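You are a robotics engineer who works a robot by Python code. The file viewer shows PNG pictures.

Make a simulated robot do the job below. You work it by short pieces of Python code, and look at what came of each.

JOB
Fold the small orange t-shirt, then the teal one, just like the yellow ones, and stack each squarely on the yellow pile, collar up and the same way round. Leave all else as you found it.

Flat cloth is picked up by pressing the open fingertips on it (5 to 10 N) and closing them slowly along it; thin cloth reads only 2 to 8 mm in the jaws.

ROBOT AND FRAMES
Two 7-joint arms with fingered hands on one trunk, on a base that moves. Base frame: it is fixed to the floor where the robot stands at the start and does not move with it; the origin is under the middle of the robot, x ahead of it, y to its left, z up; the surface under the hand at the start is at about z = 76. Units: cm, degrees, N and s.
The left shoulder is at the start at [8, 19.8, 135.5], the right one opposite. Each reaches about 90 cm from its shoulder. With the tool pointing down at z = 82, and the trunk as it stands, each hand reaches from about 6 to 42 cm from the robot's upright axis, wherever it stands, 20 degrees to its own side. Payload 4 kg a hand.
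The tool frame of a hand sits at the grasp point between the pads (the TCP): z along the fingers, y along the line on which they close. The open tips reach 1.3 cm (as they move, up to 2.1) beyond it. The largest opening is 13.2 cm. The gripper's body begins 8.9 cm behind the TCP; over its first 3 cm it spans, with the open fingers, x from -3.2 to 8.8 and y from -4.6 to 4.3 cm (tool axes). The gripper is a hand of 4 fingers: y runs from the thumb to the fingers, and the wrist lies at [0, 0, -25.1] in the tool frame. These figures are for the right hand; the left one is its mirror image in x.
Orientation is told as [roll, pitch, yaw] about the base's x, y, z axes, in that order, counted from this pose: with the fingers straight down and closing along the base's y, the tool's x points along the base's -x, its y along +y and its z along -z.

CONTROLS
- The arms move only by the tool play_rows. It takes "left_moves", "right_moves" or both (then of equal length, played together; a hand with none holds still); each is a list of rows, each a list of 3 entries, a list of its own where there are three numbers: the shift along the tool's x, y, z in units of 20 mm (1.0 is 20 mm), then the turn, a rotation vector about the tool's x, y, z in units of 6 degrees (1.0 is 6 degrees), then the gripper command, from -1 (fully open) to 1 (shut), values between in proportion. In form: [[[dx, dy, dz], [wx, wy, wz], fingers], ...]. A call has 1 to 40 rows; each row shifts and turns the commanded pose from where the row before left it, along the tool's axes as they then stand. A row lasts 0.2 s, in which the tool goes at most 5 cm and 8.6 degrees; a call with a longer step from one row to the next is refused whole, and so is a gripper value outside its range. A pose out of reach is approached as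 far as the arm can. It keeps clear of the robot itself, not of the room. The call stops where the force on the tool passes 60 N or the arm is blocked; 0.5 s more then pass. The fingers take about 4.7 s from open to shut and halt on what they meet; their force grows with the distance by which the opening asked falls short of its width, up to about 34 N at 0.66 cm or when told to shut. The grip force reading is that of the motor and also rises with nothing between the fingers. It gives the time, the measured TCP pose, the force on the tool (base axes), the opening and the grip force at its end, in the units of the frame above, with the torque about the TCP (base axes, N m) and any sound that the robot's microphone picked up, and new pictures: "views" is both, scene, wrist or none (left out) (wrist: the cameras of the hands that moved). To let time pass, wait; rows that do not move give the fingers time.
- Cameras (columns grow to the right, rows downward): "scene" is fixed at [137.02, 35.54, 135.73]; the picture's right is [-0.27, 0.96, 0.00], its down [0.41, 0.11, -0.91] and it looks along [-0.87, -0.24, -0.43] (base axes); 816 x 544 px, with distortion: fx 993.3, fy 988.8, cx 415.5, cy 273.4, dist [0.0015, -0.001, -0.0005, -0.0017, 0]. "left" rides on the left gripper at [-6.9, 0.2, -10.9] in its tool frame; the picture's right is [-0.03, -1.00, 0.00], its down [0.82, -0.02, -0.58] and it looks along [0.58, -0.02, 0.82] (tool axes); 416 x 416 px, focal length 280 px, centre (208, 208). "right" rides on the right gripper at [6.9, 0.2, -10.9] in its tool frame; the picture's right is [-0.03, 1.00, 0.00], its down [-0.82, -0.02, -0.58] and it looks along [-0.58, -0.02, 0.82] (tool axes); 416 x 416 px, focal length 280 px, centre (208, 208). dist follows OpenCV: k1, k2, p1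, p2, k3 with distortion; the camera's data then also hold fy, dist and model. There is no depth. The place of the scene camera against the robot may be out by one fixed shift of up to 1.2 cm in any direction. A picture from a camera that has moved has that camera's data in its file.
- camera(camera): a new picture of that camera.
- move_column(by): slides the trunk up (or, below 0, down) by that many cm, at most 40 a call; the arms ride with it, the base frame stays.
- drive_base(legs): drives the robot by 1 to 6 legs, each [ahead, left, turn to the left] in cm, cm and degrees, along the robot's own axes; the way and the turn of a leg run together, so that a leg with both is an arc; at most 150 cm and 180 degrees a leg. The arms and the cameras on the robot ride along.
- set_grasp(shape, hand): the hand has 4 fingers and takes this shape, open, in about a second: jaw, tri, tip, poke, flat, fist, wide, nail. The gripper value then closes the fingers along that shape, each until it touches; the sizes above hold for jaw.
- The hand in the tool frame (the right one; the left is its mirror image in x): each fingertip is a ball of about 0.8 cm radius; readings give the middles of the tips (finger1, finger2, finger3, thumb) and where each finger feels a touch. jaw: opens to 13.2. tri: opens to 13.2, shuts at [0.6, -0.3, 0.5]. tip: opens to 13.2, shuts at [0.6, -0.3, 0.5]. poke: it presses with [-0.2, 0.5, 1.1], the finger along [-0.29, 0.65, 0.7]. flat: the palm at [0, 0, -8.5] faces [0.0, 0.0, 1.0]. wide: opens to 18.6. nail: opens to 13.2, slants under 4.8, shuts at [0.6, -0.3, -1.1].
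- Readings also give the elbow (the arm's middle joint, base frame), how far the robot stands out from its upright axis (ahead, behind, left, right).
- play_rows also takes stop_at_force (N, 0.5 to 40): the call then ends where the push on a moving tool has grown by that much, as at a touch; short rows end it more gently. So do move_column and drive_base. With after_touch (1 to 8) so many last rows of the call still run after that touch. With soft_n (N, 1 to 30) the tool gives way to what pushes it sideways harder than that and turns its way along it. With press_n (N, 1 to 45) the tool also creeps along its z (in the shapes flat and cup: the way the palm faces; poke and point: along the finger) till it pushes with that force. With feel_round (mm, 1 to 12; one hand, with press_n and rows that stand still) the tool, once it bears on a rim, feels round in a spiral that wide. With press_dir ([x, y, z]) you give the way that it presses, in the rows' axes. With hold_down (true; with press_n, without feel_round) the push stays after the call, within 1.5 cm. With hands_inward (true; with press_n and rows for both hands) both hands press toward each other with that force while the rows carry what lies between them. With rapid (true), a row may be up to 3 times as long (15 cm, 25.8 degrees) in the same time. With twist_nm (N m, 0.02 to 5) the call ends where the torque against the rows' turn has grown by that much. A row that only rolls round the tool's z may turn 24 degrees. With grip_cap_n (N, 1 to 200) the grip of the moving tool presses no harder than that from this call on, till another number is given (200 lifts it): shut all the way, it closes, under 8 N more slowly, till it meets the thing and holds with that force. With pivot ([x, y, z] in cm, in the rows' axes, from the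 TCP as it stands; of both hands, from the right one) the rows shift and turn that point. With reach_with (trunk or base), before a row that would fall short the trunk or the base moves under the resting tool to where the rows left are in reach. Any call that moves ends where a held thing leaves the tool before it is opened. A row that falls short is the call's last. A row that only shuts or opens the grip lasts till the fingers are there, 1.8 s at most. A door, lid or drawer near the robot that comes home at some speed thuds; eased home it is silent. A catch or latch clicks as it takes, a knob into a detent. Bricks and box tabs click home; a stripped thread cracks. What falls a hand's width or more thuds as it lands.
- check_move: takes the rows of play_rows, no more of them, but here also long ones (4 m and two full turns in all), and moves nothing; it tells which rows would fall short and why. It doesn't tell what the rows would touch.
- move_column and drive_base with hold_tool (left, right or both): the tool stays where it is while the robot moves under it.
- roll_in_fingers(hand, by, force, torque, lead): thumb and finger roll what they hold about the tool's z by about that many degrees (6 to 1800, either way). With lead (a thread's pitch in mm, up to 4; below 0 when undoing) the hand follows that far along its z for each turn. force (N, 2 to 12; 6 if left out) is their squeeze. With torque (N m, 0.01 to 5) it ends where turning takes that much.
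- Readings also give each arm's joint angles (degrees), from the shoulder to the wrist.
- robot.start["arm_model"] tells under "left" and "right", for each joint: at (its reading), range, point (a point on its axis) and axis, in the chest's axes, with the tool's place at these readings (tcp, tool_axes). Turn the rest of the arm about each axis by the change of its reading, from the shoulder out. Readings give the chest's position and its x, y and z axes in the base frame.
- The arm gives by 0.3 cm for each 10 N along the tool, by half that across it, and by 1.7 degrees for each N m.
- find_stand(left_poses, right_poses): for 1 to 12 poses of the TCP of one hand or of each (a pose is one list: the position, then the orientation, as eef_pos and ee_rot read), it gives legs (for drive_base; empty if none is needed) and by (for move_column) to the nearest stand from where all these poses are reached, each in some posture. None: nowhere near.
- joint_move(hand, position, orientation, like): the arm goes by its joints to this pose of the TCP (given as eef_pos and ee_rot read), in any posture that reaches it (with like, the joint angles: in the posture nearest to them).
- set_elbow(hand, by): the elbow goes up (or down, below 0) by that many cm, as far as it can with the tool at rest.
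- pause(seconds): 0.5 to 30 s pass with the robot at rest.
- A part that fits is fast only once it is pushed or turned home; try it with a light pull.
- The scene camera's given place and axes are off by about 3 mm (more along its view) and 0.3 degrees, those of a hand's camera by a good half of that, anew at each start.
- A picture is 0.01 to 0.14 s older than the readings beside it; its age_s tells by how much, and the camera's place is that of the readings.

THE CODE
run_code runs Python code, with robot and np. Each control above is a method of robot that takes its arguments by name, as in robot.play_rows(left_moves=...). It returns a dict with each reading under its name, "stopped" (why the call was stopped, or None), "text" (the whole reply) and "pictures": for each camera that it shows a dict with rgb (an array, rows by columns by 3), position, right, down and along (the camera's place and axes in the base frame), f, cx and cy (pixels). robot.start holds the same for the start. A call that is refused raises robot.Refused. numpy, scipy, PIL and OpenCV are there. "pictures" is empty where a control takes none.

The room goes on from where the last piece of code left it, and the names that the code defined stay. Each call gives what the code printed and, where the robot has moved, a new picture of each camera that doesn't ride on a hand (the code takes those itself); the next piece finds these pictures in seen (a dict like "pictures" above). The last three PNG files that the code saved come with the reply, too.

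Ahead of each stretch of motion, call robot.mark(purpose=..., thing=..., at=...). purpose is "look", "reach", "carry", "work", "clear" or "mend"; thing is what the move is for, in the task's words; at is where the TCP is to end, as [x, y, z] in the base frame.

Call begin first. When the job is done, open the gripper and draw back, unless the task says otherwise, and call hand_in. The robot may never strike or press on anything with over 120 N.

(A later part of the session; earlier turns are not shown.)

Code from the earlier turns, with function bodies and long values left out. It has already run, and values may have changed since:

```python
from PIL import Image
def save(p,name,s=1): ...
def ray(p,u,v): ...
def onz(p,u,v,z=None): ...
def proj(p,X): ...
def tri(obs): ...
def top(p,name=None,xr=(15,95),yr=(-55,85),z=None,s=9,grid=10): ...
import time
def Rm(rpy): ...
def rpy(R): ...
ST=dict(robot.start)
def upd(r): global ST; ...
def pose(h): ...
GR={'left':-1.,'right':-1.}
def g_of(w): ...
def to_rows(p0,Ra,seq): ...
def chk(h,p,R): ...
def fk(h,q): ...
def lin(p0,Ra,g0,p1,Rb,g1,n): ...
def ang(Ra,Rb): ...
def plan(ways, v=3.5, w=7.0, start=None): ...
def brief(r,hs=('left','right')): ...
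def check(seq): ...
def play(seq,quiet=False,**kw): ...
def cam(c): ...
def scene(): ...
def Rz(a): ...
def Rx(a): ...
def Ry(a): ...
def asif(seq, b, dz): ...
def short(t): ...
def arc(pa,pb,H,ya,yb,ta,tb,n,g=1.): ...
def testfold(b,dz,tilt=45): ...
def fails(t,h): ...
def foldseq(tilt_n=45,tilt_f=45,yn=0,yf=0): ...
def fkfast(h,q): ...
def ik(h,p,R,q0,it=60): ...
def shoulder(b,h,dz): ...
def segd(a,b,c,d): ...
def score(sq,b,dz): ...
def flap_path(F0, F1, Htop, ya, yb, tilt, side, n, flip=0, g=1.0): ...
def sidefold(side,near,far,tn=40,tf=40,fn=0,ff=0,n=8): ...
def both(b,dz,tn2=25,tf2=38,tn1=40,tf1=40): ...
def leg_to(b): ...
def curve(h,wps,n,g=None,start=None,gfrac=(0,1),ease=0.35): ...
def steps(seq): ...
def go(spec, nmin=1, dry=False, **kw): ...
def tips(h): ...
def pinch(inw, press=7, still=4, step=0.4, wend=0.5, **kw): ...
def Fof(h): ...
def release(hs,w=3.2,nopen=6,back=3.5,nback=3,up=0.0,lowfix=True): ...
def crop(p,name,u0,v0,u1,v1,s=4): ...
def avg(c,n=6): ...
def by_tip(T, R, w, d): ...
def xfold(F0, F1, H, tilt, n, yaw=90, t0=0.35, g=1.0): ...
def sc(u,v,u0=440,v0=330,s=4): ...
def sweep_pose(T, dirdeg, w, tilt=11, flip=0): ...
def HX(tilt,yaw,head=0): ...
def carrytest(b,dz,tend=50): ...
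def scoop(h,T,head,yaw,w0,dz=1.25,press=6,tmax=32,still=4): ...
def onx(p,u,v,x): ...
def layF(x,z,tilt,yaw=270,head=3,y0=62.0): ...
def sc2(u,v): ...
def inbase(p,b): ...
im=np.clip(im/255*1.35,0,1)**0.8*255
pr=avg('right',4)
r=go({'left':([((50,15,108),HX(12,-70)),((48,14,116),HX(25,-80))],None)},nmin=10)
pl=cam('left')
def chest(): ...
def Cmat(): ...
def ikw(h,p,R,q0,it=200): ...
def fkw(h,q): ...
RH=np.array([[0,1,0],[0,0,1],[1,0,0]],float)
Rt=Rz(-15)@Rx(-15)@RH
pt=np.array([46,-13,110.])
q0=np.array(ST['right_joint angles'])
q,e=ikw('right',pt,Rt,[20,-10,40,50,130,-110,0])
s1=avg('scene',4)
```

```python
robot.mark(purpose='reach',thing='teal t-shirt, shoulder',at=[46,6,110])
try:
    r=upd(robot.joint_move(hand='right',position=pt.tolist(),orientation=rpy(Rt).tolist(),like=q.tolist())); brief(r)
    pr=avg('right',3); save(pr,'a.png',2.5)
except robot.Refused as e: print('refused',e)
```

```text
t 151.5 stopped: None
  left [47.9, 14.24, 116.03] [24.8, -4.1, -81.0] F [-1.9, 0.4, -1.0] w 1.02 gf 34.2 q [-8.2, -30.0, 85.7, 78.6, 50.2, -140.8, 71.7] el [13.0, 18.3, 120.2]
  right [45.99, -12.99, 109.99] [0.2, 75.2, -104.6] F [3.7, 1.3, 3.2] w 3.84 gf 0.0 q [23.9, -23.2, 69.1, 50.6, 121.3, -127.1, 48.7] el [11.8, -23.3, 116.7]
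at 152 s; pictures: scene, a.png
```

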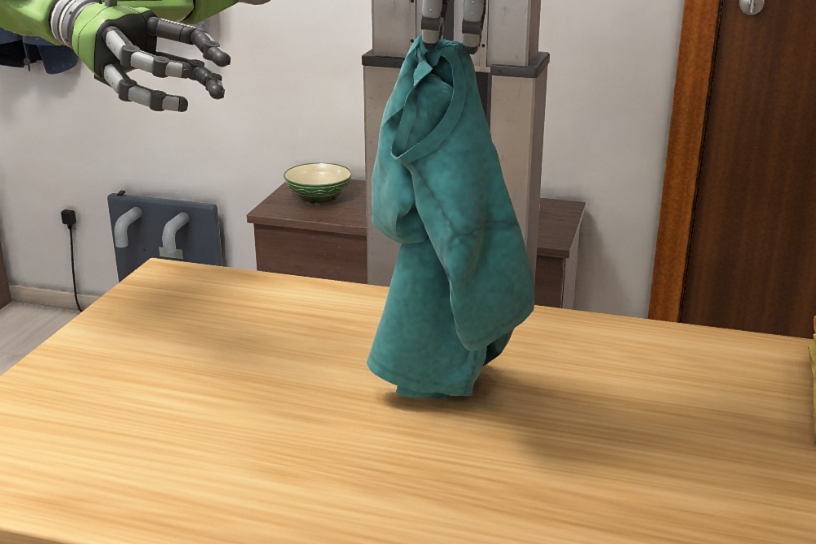

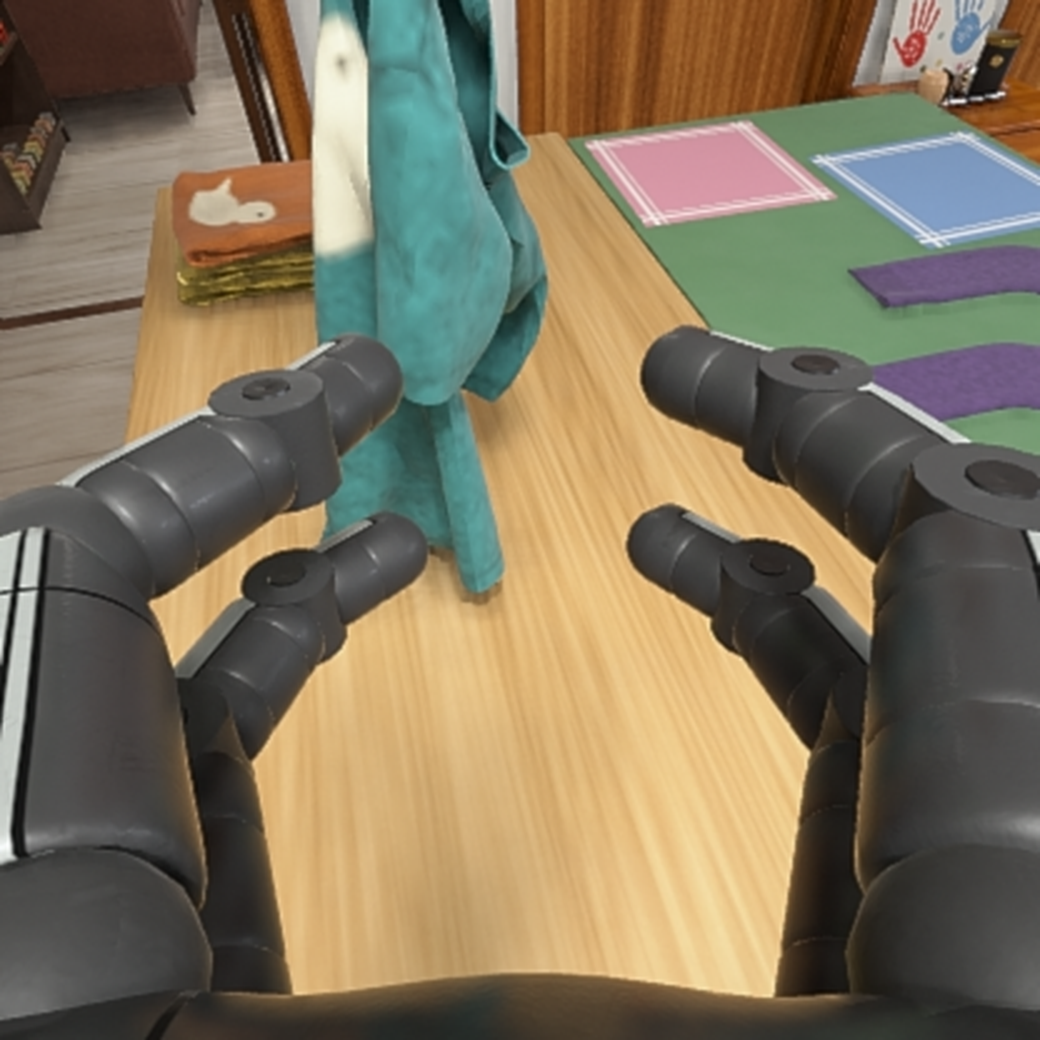

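```python
pr=avg('right',8); s1=avg('scene',8); pl=avg('left',6)
def enh(p,name,u0,v0,u1,v1,s,lo=1,hi=99):
    im=p['rgb'][v0:v1,u0:u1].astype(float); g=im[...,1]
    m=(im[...,1]>im[...,0]*1.25)
    a,b=np.percentile(g[m],[lo,hi]) if m.sum()>50 else (0,255)
    out=np.clip((im-a*0.8)/(b-a*0.8),0,1)*255
    Image.fromarray(out.astype(np.uint8)).resize((int((u1-u0)*s),int((v1-v0)*s)),Image.BICUBIC).save(name)
enh(pr,'a.png',110,0,240,180,6); enh(s1,'b.png',355,25,500,260,5); enh(pl,'c.png',170,0,410,220,4.5)
print('neck tip',tri([(pr,203,65),(s1,395,158)]))
print('cuff low',tri([(pr,172,161),(s1,405,243)]))
```

```text
neck tip (array([ 51.60240739,   9.70339235, 105.71586929]), [0.06242908254948408, 0.06242908254947951])
cuff low (array([46.26625714,  8.82316343, 94.28280386]), [0.3191647621080427, 0.31916476210803185])
at 152 s; pictures: a.png, b.png, c.png
```

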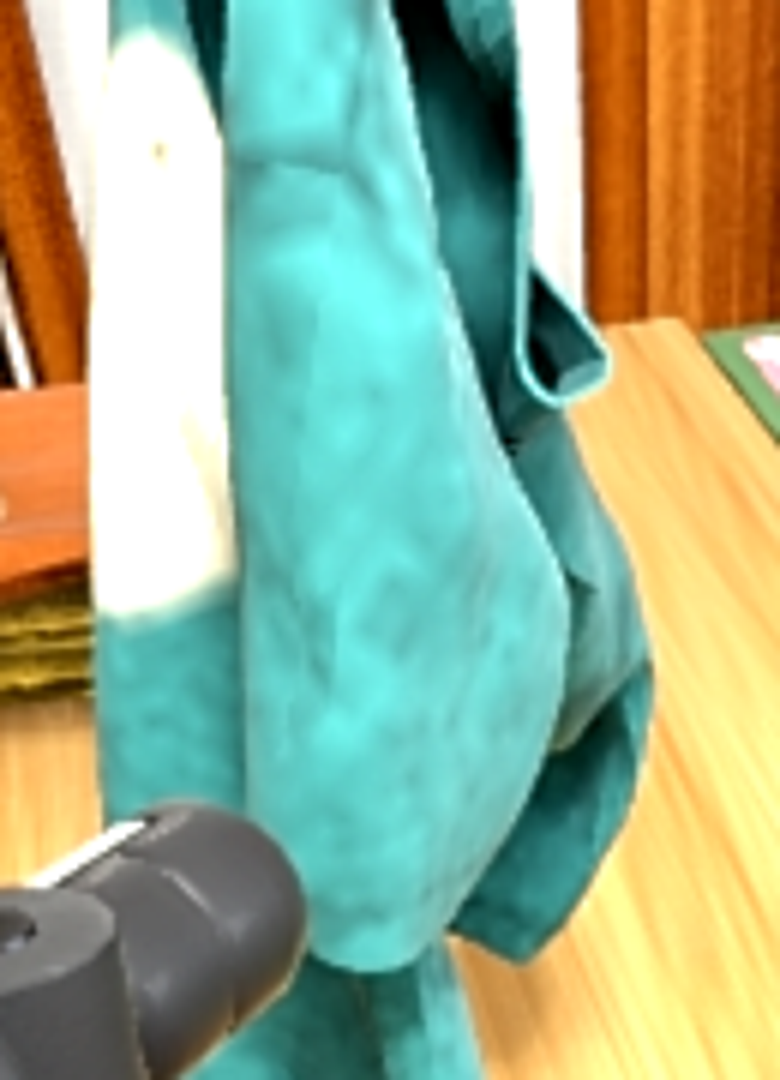

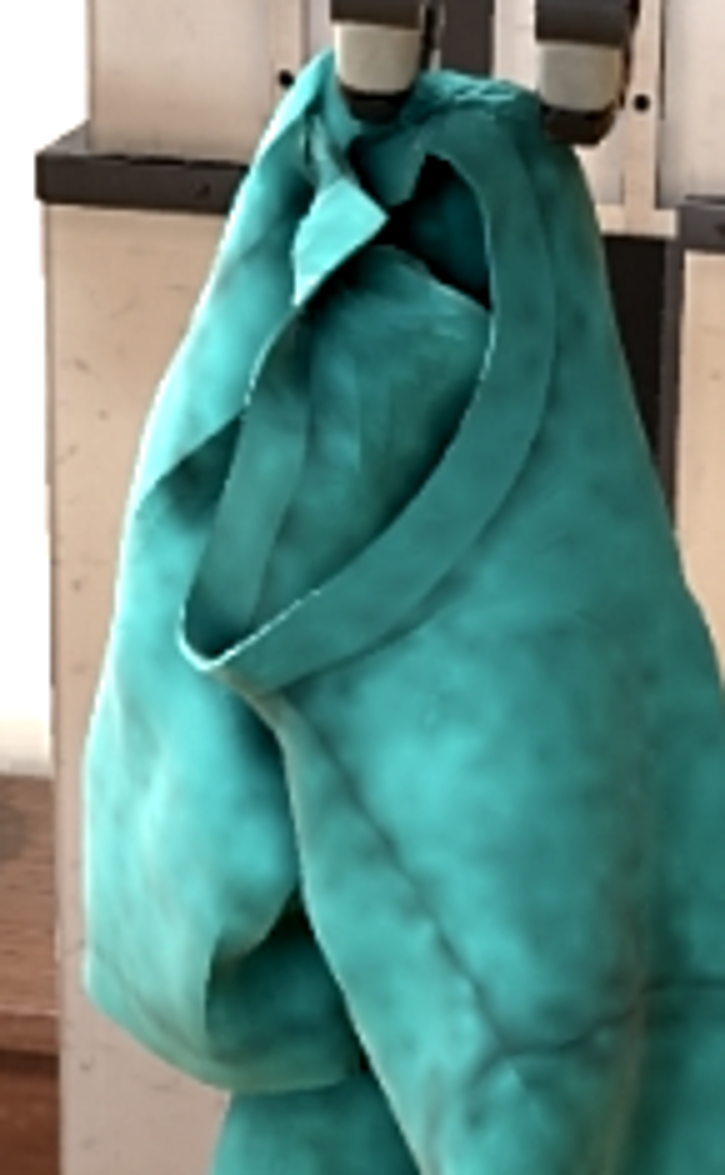

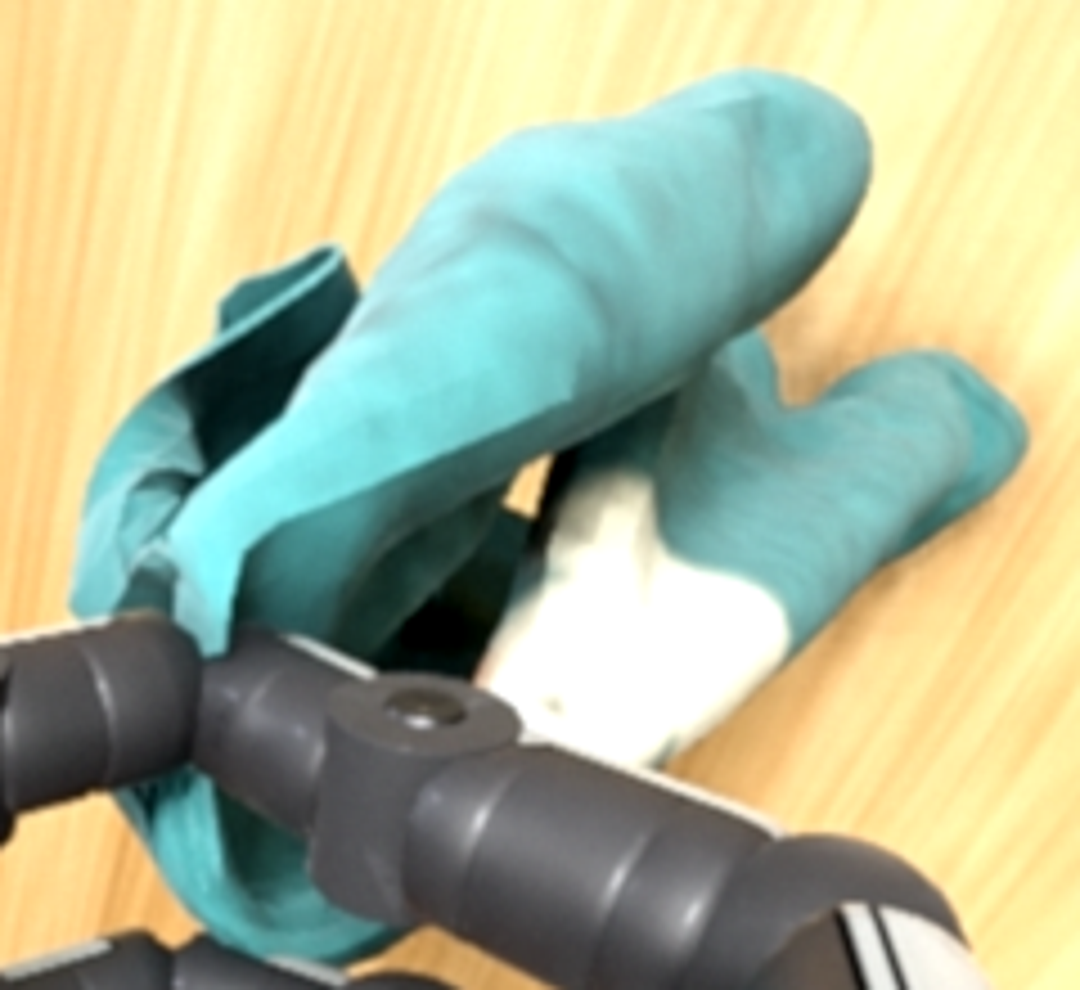

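```python
for a in [(281,50.7),(275,54),(295,58)]:
    for b in [(167.5,26),(160,27)]:
        X,e=tri([(pr,*b),(pl,*a)]); print(a,b,X.round(1),np.round(e,2),proj(s1,X).round(0))
print('silhouette', [ (v,onx(s1,u,v,46.5).round(1)) for u,v in [(405,62),(394,88),(384,110),(379,135),(373,170),(372,220)]])
o,d=ray(pr,167.5,26)
for y in (7,8,9,10): X=o+d*(y-o[1])/d[1]; print(X.round(1),proj(s1,X).round(0),proj(pl,X).round(0))
for u,v in [(148,27),(180,27),(149,60),(191,60),(147,5),(175,5)]:
    o,d=ray(pr,u,v); print((u,v),(o+d*(9.5-o[1])/d[1]).round(1))
print('far junction', tri([(s1,455.5,236.5),(pr,207,98)]), 'duck eye',tri([(pr,136.5,25),(pl,293,157)]))
```

```text
(281, 50.7) (167.5, 26) [ 47.8   8.4 110.3] [0.15 0.15] [393.  99.]
(281, 50.7) (160, 27) [ 47.4   8.4 110.4] [0.19 0.19] [394.  97.]
(275, 54) (167.5, 26) [ 48.    8.6 110.3] [0.04 0.04] [395. 100.]
(275, 54) (160, 27) [ 47.6   8.6 110.3] [0.31 0.31] [396.  98.]
(295, 58) (167.5, 26) [ 47.4   8.5 110.2] [0.55 0.55] [395.  99.]
(295, 58) (160, 27) [ 47.1   8.6 110.3] [0.19 0.19] [397.  98.]
silhouette [(62, array([ 46.5,   9.2, 113.6])), (88, array([ 46.5,   8.1, 111. ])), (110, array([ 46.5,   7. , 108.7])), (135, array([ 46.5,   6.5, 106.1])), (170, array([ 46.5,   5.8, 102.4])), (220, array([46.5,  5.6, 96.9]))]
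[ 47.8   7.  110.8] [379.  93.] [287.  16.]
[ 47.9   8.  110.5] [389.  97.] [278.  40.]
[ 48.    9.  110.2] [398. 102.] [271.  61.]
[ 48.2  10.  109.9] [408. 106.] [264.  80.]
(148, 27) [ 46.2   9.5 110.1]
(180, 27) [ 49.3   9.5 109.8]
(149, 60) [ 45.8   9.5 107.1]
(191, 60) [ 50.2   9.5 106.6]
(147, 5) [ 46.5   9.5 111.9]
(175, 5) [ 49.    9.5 111.6]
far junction (array([53.30284134, 15.87062101, 98.68260407]), [0.32828321622196943, 0.32828321622195705]) duck eye (array([ 45.27492099,  13.75961518, 109.14176252]), [0.08092919078099614, 0.08092919078100358])
at 152 s; pictures: none, as the robot has not moved
```

```python
Rs=Rz(-22)@Rx(-25)@RH; Fs=np.array([47.95,9.35,108.2]); ps=Fs-0.5*Rs[:,2]
print(short(check({'right':[(ps-6*Rs[:,2],Rs,0),(ps,Rs,0)]})))
r=go({'right':([(ps-11*Rs[:,2],Rs),(ps-4.0*Rs[:,2],None)],g_of(4.8))},nmin=8)
if r:
    pr=avg('right',3); save(pr,'a.png',2.5); s1=avg('scene',3); crop(s1,'b.png',280,0,520,260,4); pl=avg('left',3); save(pl,'c.png',2)
```

```text
every row is in reach
t 154.4 stopped: None
  right [46.54, 5.6, 110.08] [0.0, 64.8, -112.2] F [3.3, -0.6, 3.8] w 4.62 gf 0.1 q [-9.1, -34.6, 69.9, 70.4, 80.5, -84.8, 52.7] el [7.7, -19.5, 116.1]
at 155 s; pictures: scene, a.png, b.png, c.png
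```

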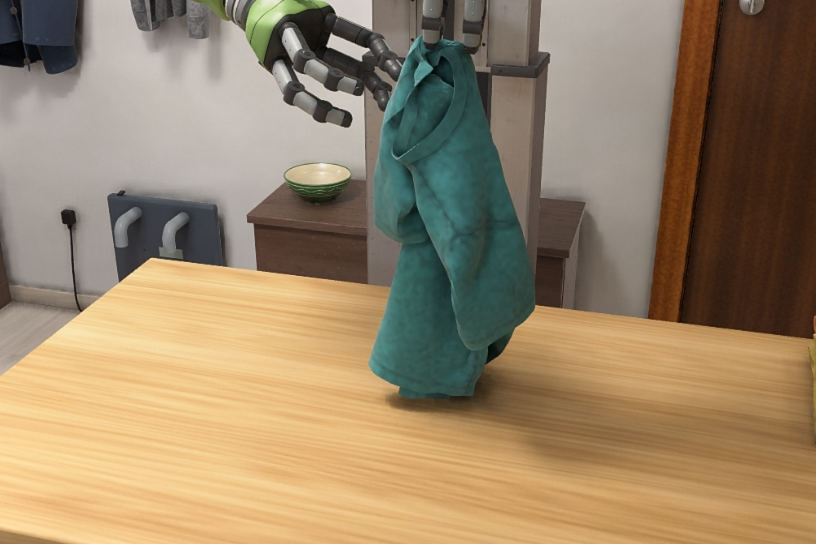

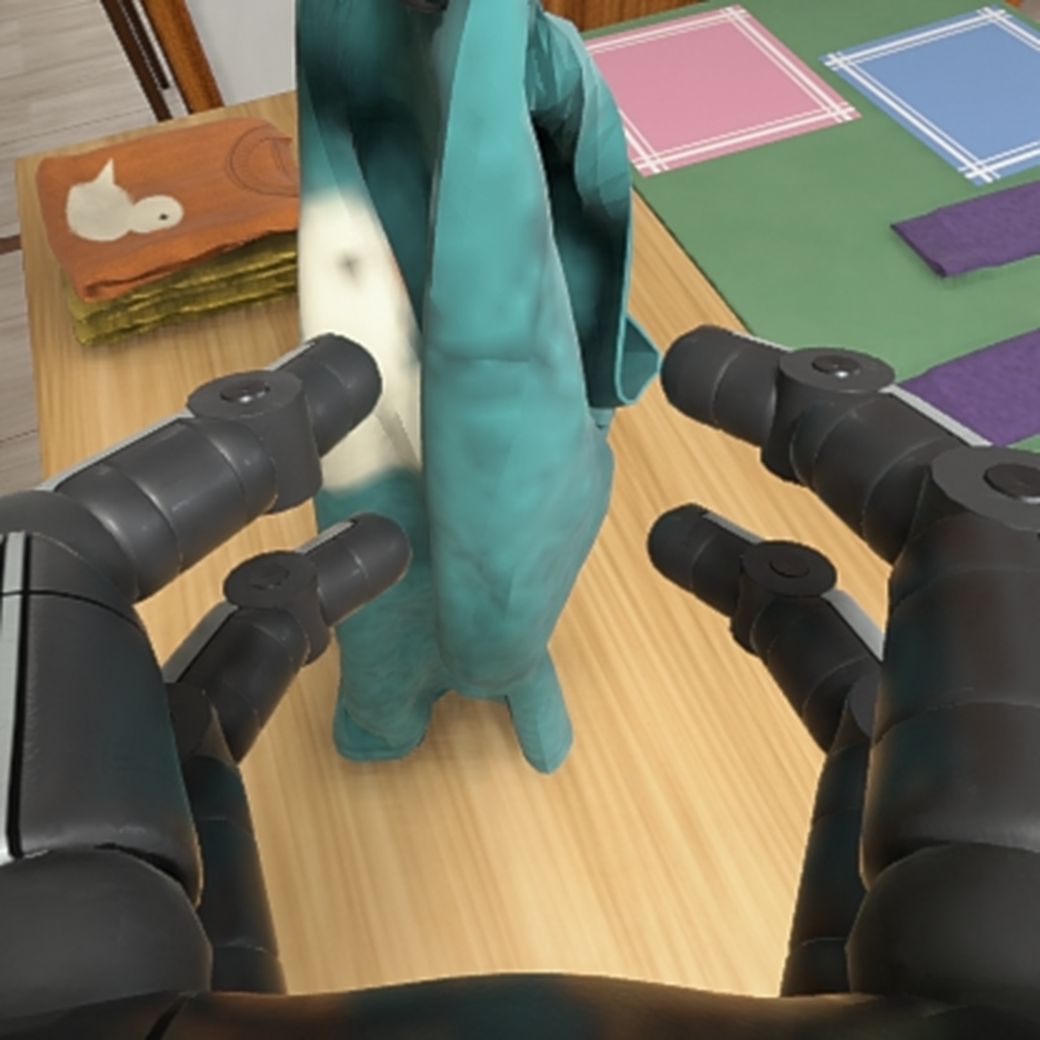

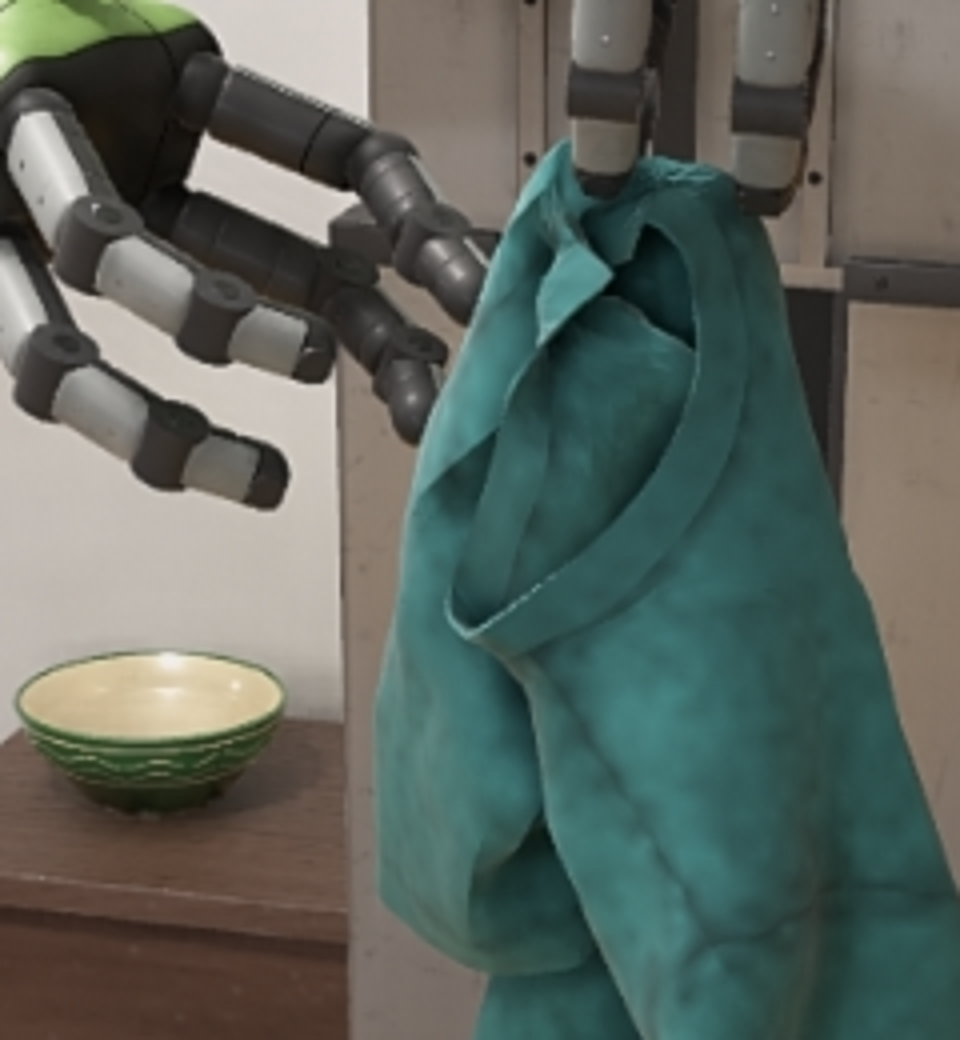

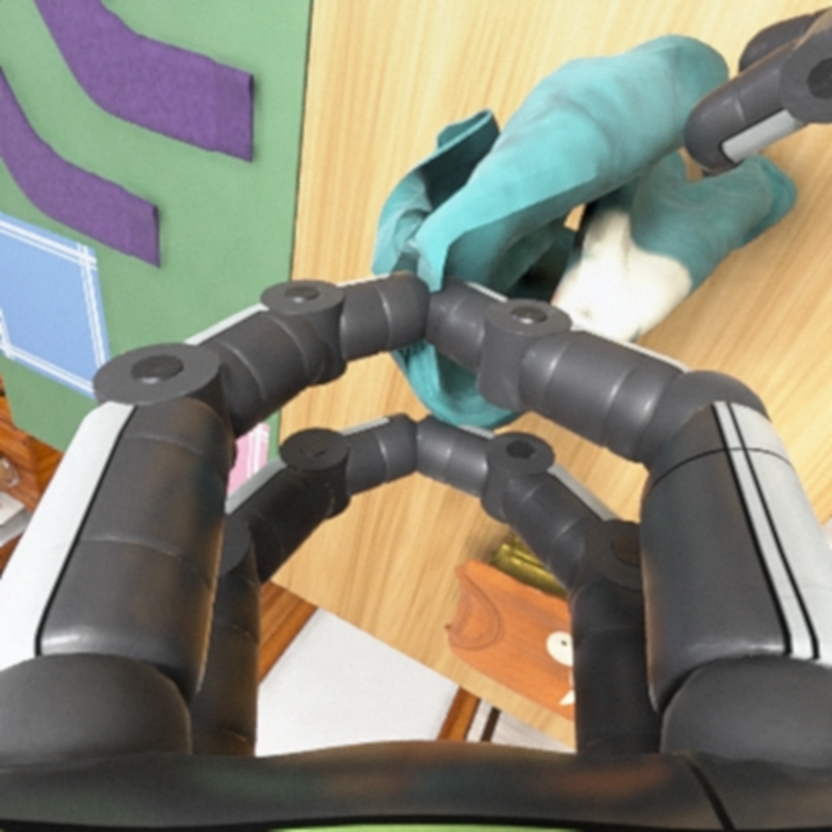

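```python
def close_at(h,p,R,n_in=4,step=0.5):
    s=curve(h,[(p,R)],n_in); w0=13.2*(1-GR[h])/2; n=int(np.ceil(w0/step))
    s+=[(s[-1][0],s[-1][1],g_of(w0*(1-i/n))) for i in range(1,n+1)]+[(s[-1][0],s[-1][1],1.0)]
    return s
pg=ps-0.15*Rs[:,1]+0.2*Rs[:,2]
r=play({'right':close_at('right',pg,Rs,5,0.6)})
print(r['right_fingertips'])
pr=avg('right',2); save(pr,'a.png',2.5); s1=avg('scene',2); crop(s1,'b.png',280,0,520,260,4)
```

```text
t 159.0 stopped: None
  right [47.68, 9.1, 108.31] [0.0, 64.8, -112.2] F [3.2, 2.2, 4.6] w 1.08 gf 34.4 q [-14.4, -29.6, 66.5, 66.2, 76.1, -77.6, 51.0] el [9.2, -18.9, 115.7]
[[1.82, 0.18, -0.01], [-1.72, 0.72, 0.34], [-1.78, -0.84, 0.17], [1.85, -0.97, 0.37]]
at 161 s; pictures: scene, a.png, b.png
```

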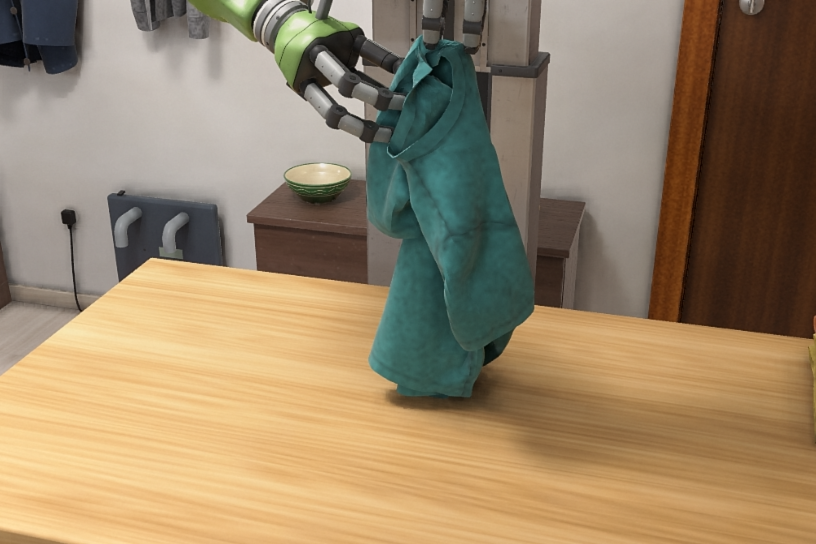

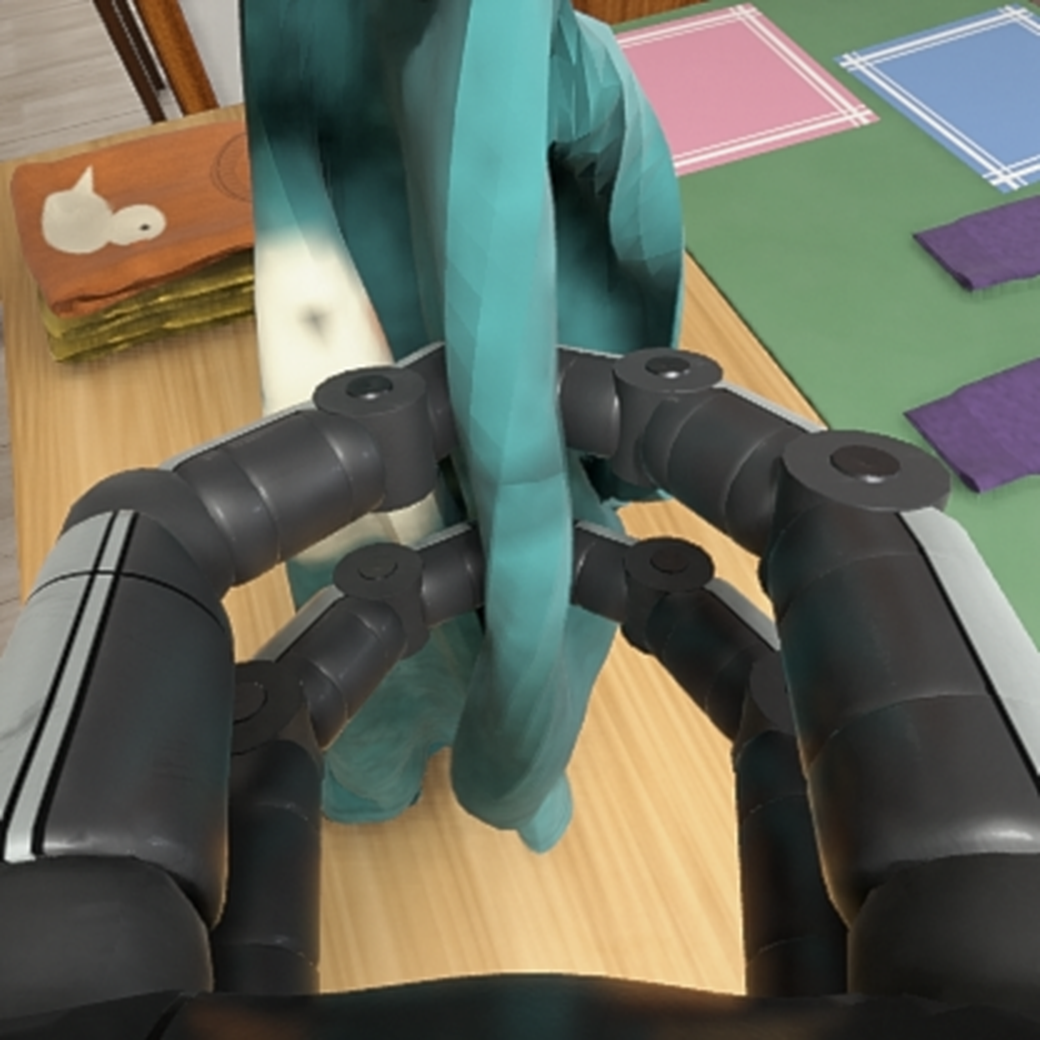

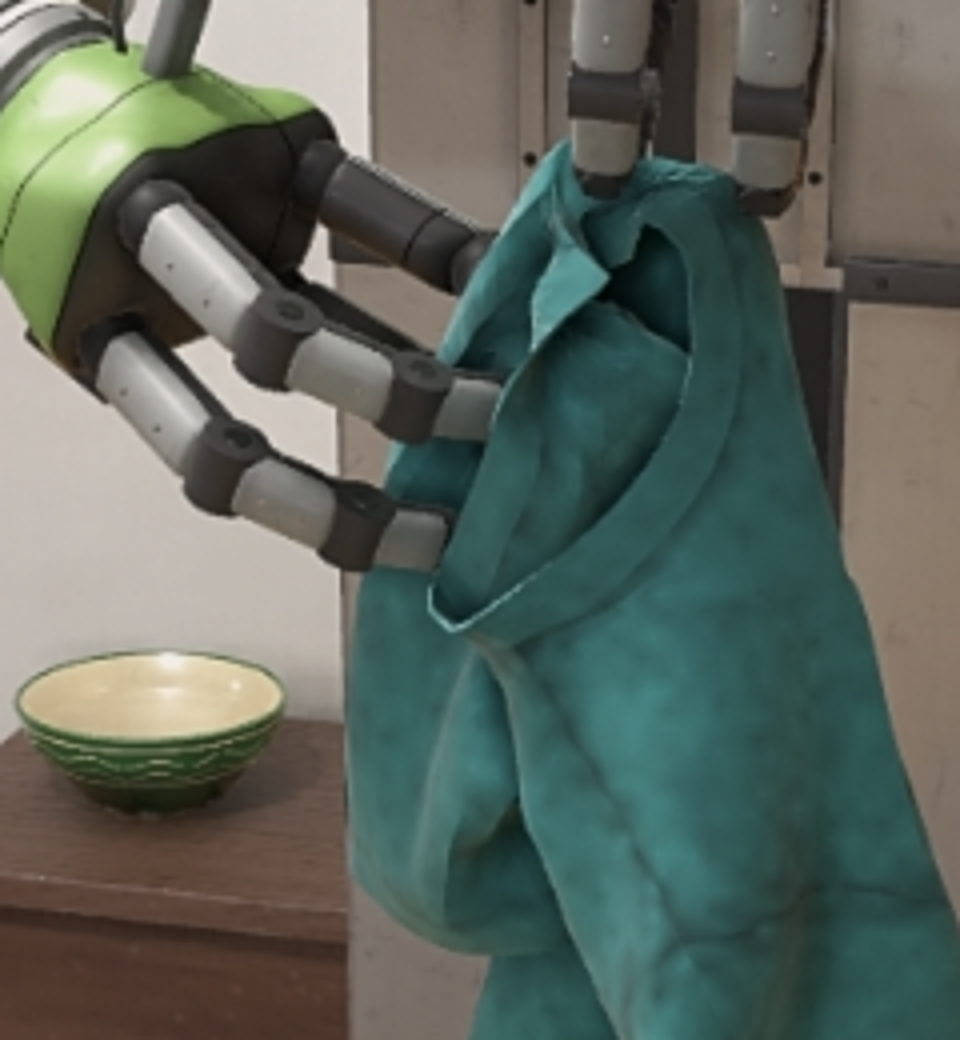

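```python
LH=np.array([[0,1,0],[0,0,-1],[-1,0,0]],float); print(np.linalg.det(LH))
pL,RL=pose('left'); pR,RR=pose('right')
sl=[(pL,RL,g_of(w)) for w in (0.9,1.8,2.7,3.6)]; sr=[(pR,RR,1.0)]*4
sl+=curve('left',[(pL+[-1,1.5,3.5],None),((47,24,118),None),((47,36,110),Rz(18)@Rx(25)@LH)],16,g=g_of(5.0),start=sl[-1],gfrac=(0,0.2))
sr+=[sr[-1]]*3; sr+=curve('right',[((48,4,112),Rz(-10)@Ry(-10)@Rx(-55)@RH),((48,0,118.5),HX(25,-90))],13,start=sr[-1])
sq={'left':sl,'right':sr}; t=check(sq); print(steps(sq),short(t))
if 'every row' in t:
    robot.mark(purpose='work',thing='teal t-shirt, hang by one shoulder',at=[48,0,118.5])
    r=play(sq)
    time.sleep(1.5)
    s1=avg('scene',3); enh(s1,'a.png',200,0,560,420,2.6); pl=avg('left',3); save(pl,'b.png',2.5); pr=cam('right'); save(pr,'c.png',2)
```

```text
1.0
{'left': (np.float64(3.56), np.float64(6.4), 20), 'right': (np.float64(1.25), np.float64(6.29), 20)} every row is in reach
t 167.4 stopped: None
  left [46.97, 35.96, 109.82] [-0.5, -65.4, -71.5] F [-1.9, -1.4, -1.1] w 4.89 gf 0.1 q [49.5, 12.0, 66.1, 9.5, 128.4, -156.5, 51.6] el [19.4, 35.0, 125.4]
  right [48.08, 0.02, 118.48] [24.8, 0.2, -90.1] F [-1.1, 2.1, 1.0] w 1.05 gf 34.3 q [-32.5, -15.4, 88.7, 57.5, 40.4, -139.3, 78.1] el [15.5, -13.4, 124.2]
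at 175 s; pictures: scene, a.png, b.png, c.png
```

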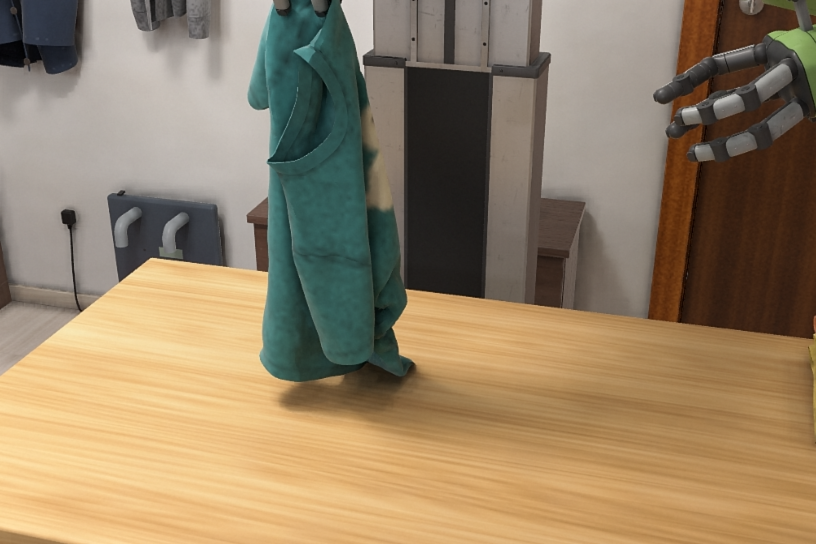

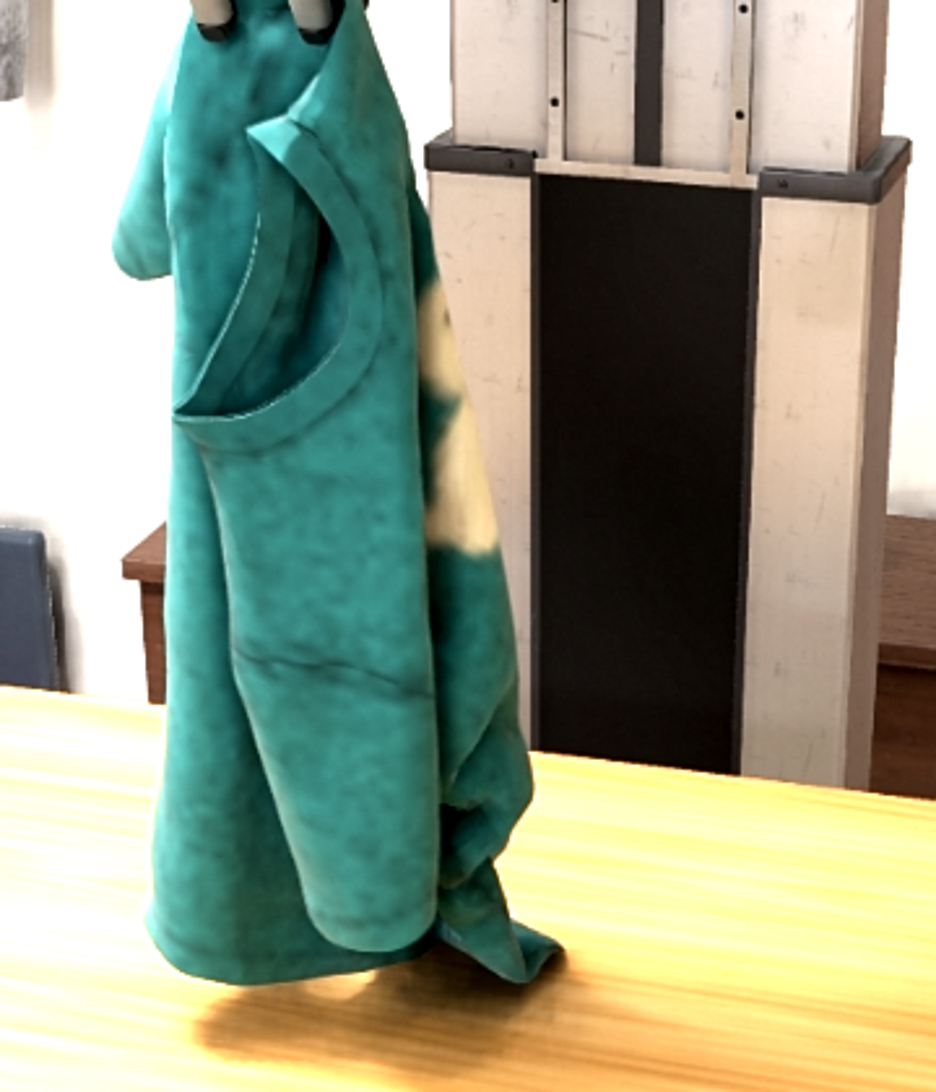

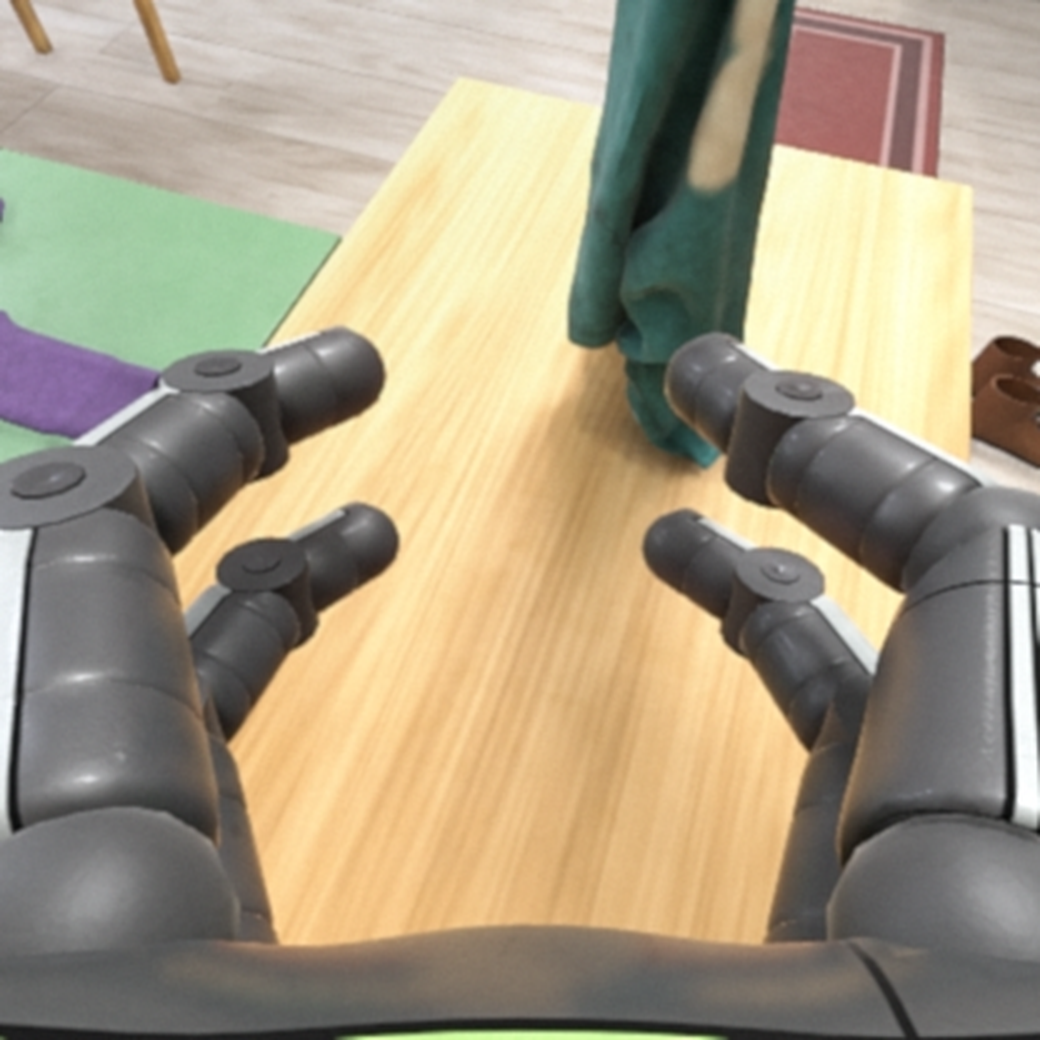

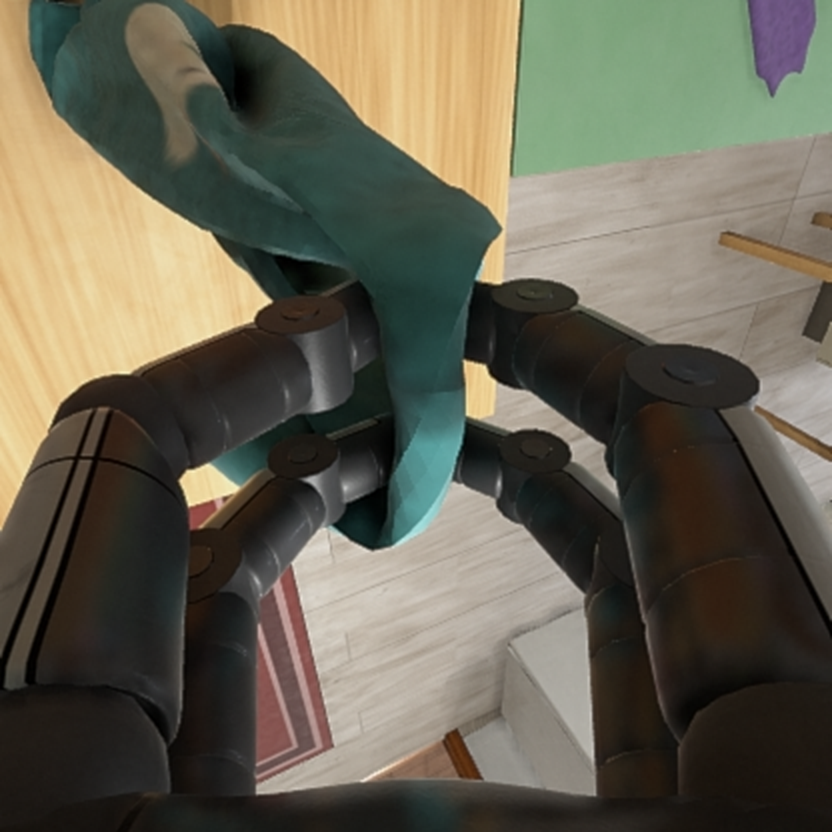

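```python
r=go({'right':([((48,0.5,124),HX(28,-70)),((48,1,126),HX(30,0)),((48,1,126),HX(30,85))],None),'left':([((46,24,106),Rz(12)@Rx(10)@LH)],None)},wmax=7.5)
if r:
    r=upd(robot.pause(seconds=1.5))
    s1=avg('scene',3); enh(s1,'a.png',200,0,560,420,2.6); pl=avg('left',3); save(pl,'b.png',2.5); pr=cam('right'); save(pr,'c.png',2)
```

```text
t 185.8 stopped: None
  right [47.93, 0.94, 126.0] [-30.1, -2.5, 85.8] F [0.2, 1.9, 0.5] w 1.02 gf 34.4 q [-35.6, -5.1, 83.2, 65.4, 50.3, -157.9, -84.4] el [17.6, -11.1, 125.4]
  left [46.07, 23.97, 106.05] [0.0, -79.9, -78.2] F [0.3, -1.3, -0.1] w 4.89 gf 0.0 q [40.4, -1.0, 62.9, 15.8, 135.3, -150.5, 43.9] el [18.2, 29.8, 120.6]
at 188 s; pictures: scene, a.png, b.png, c.png
```

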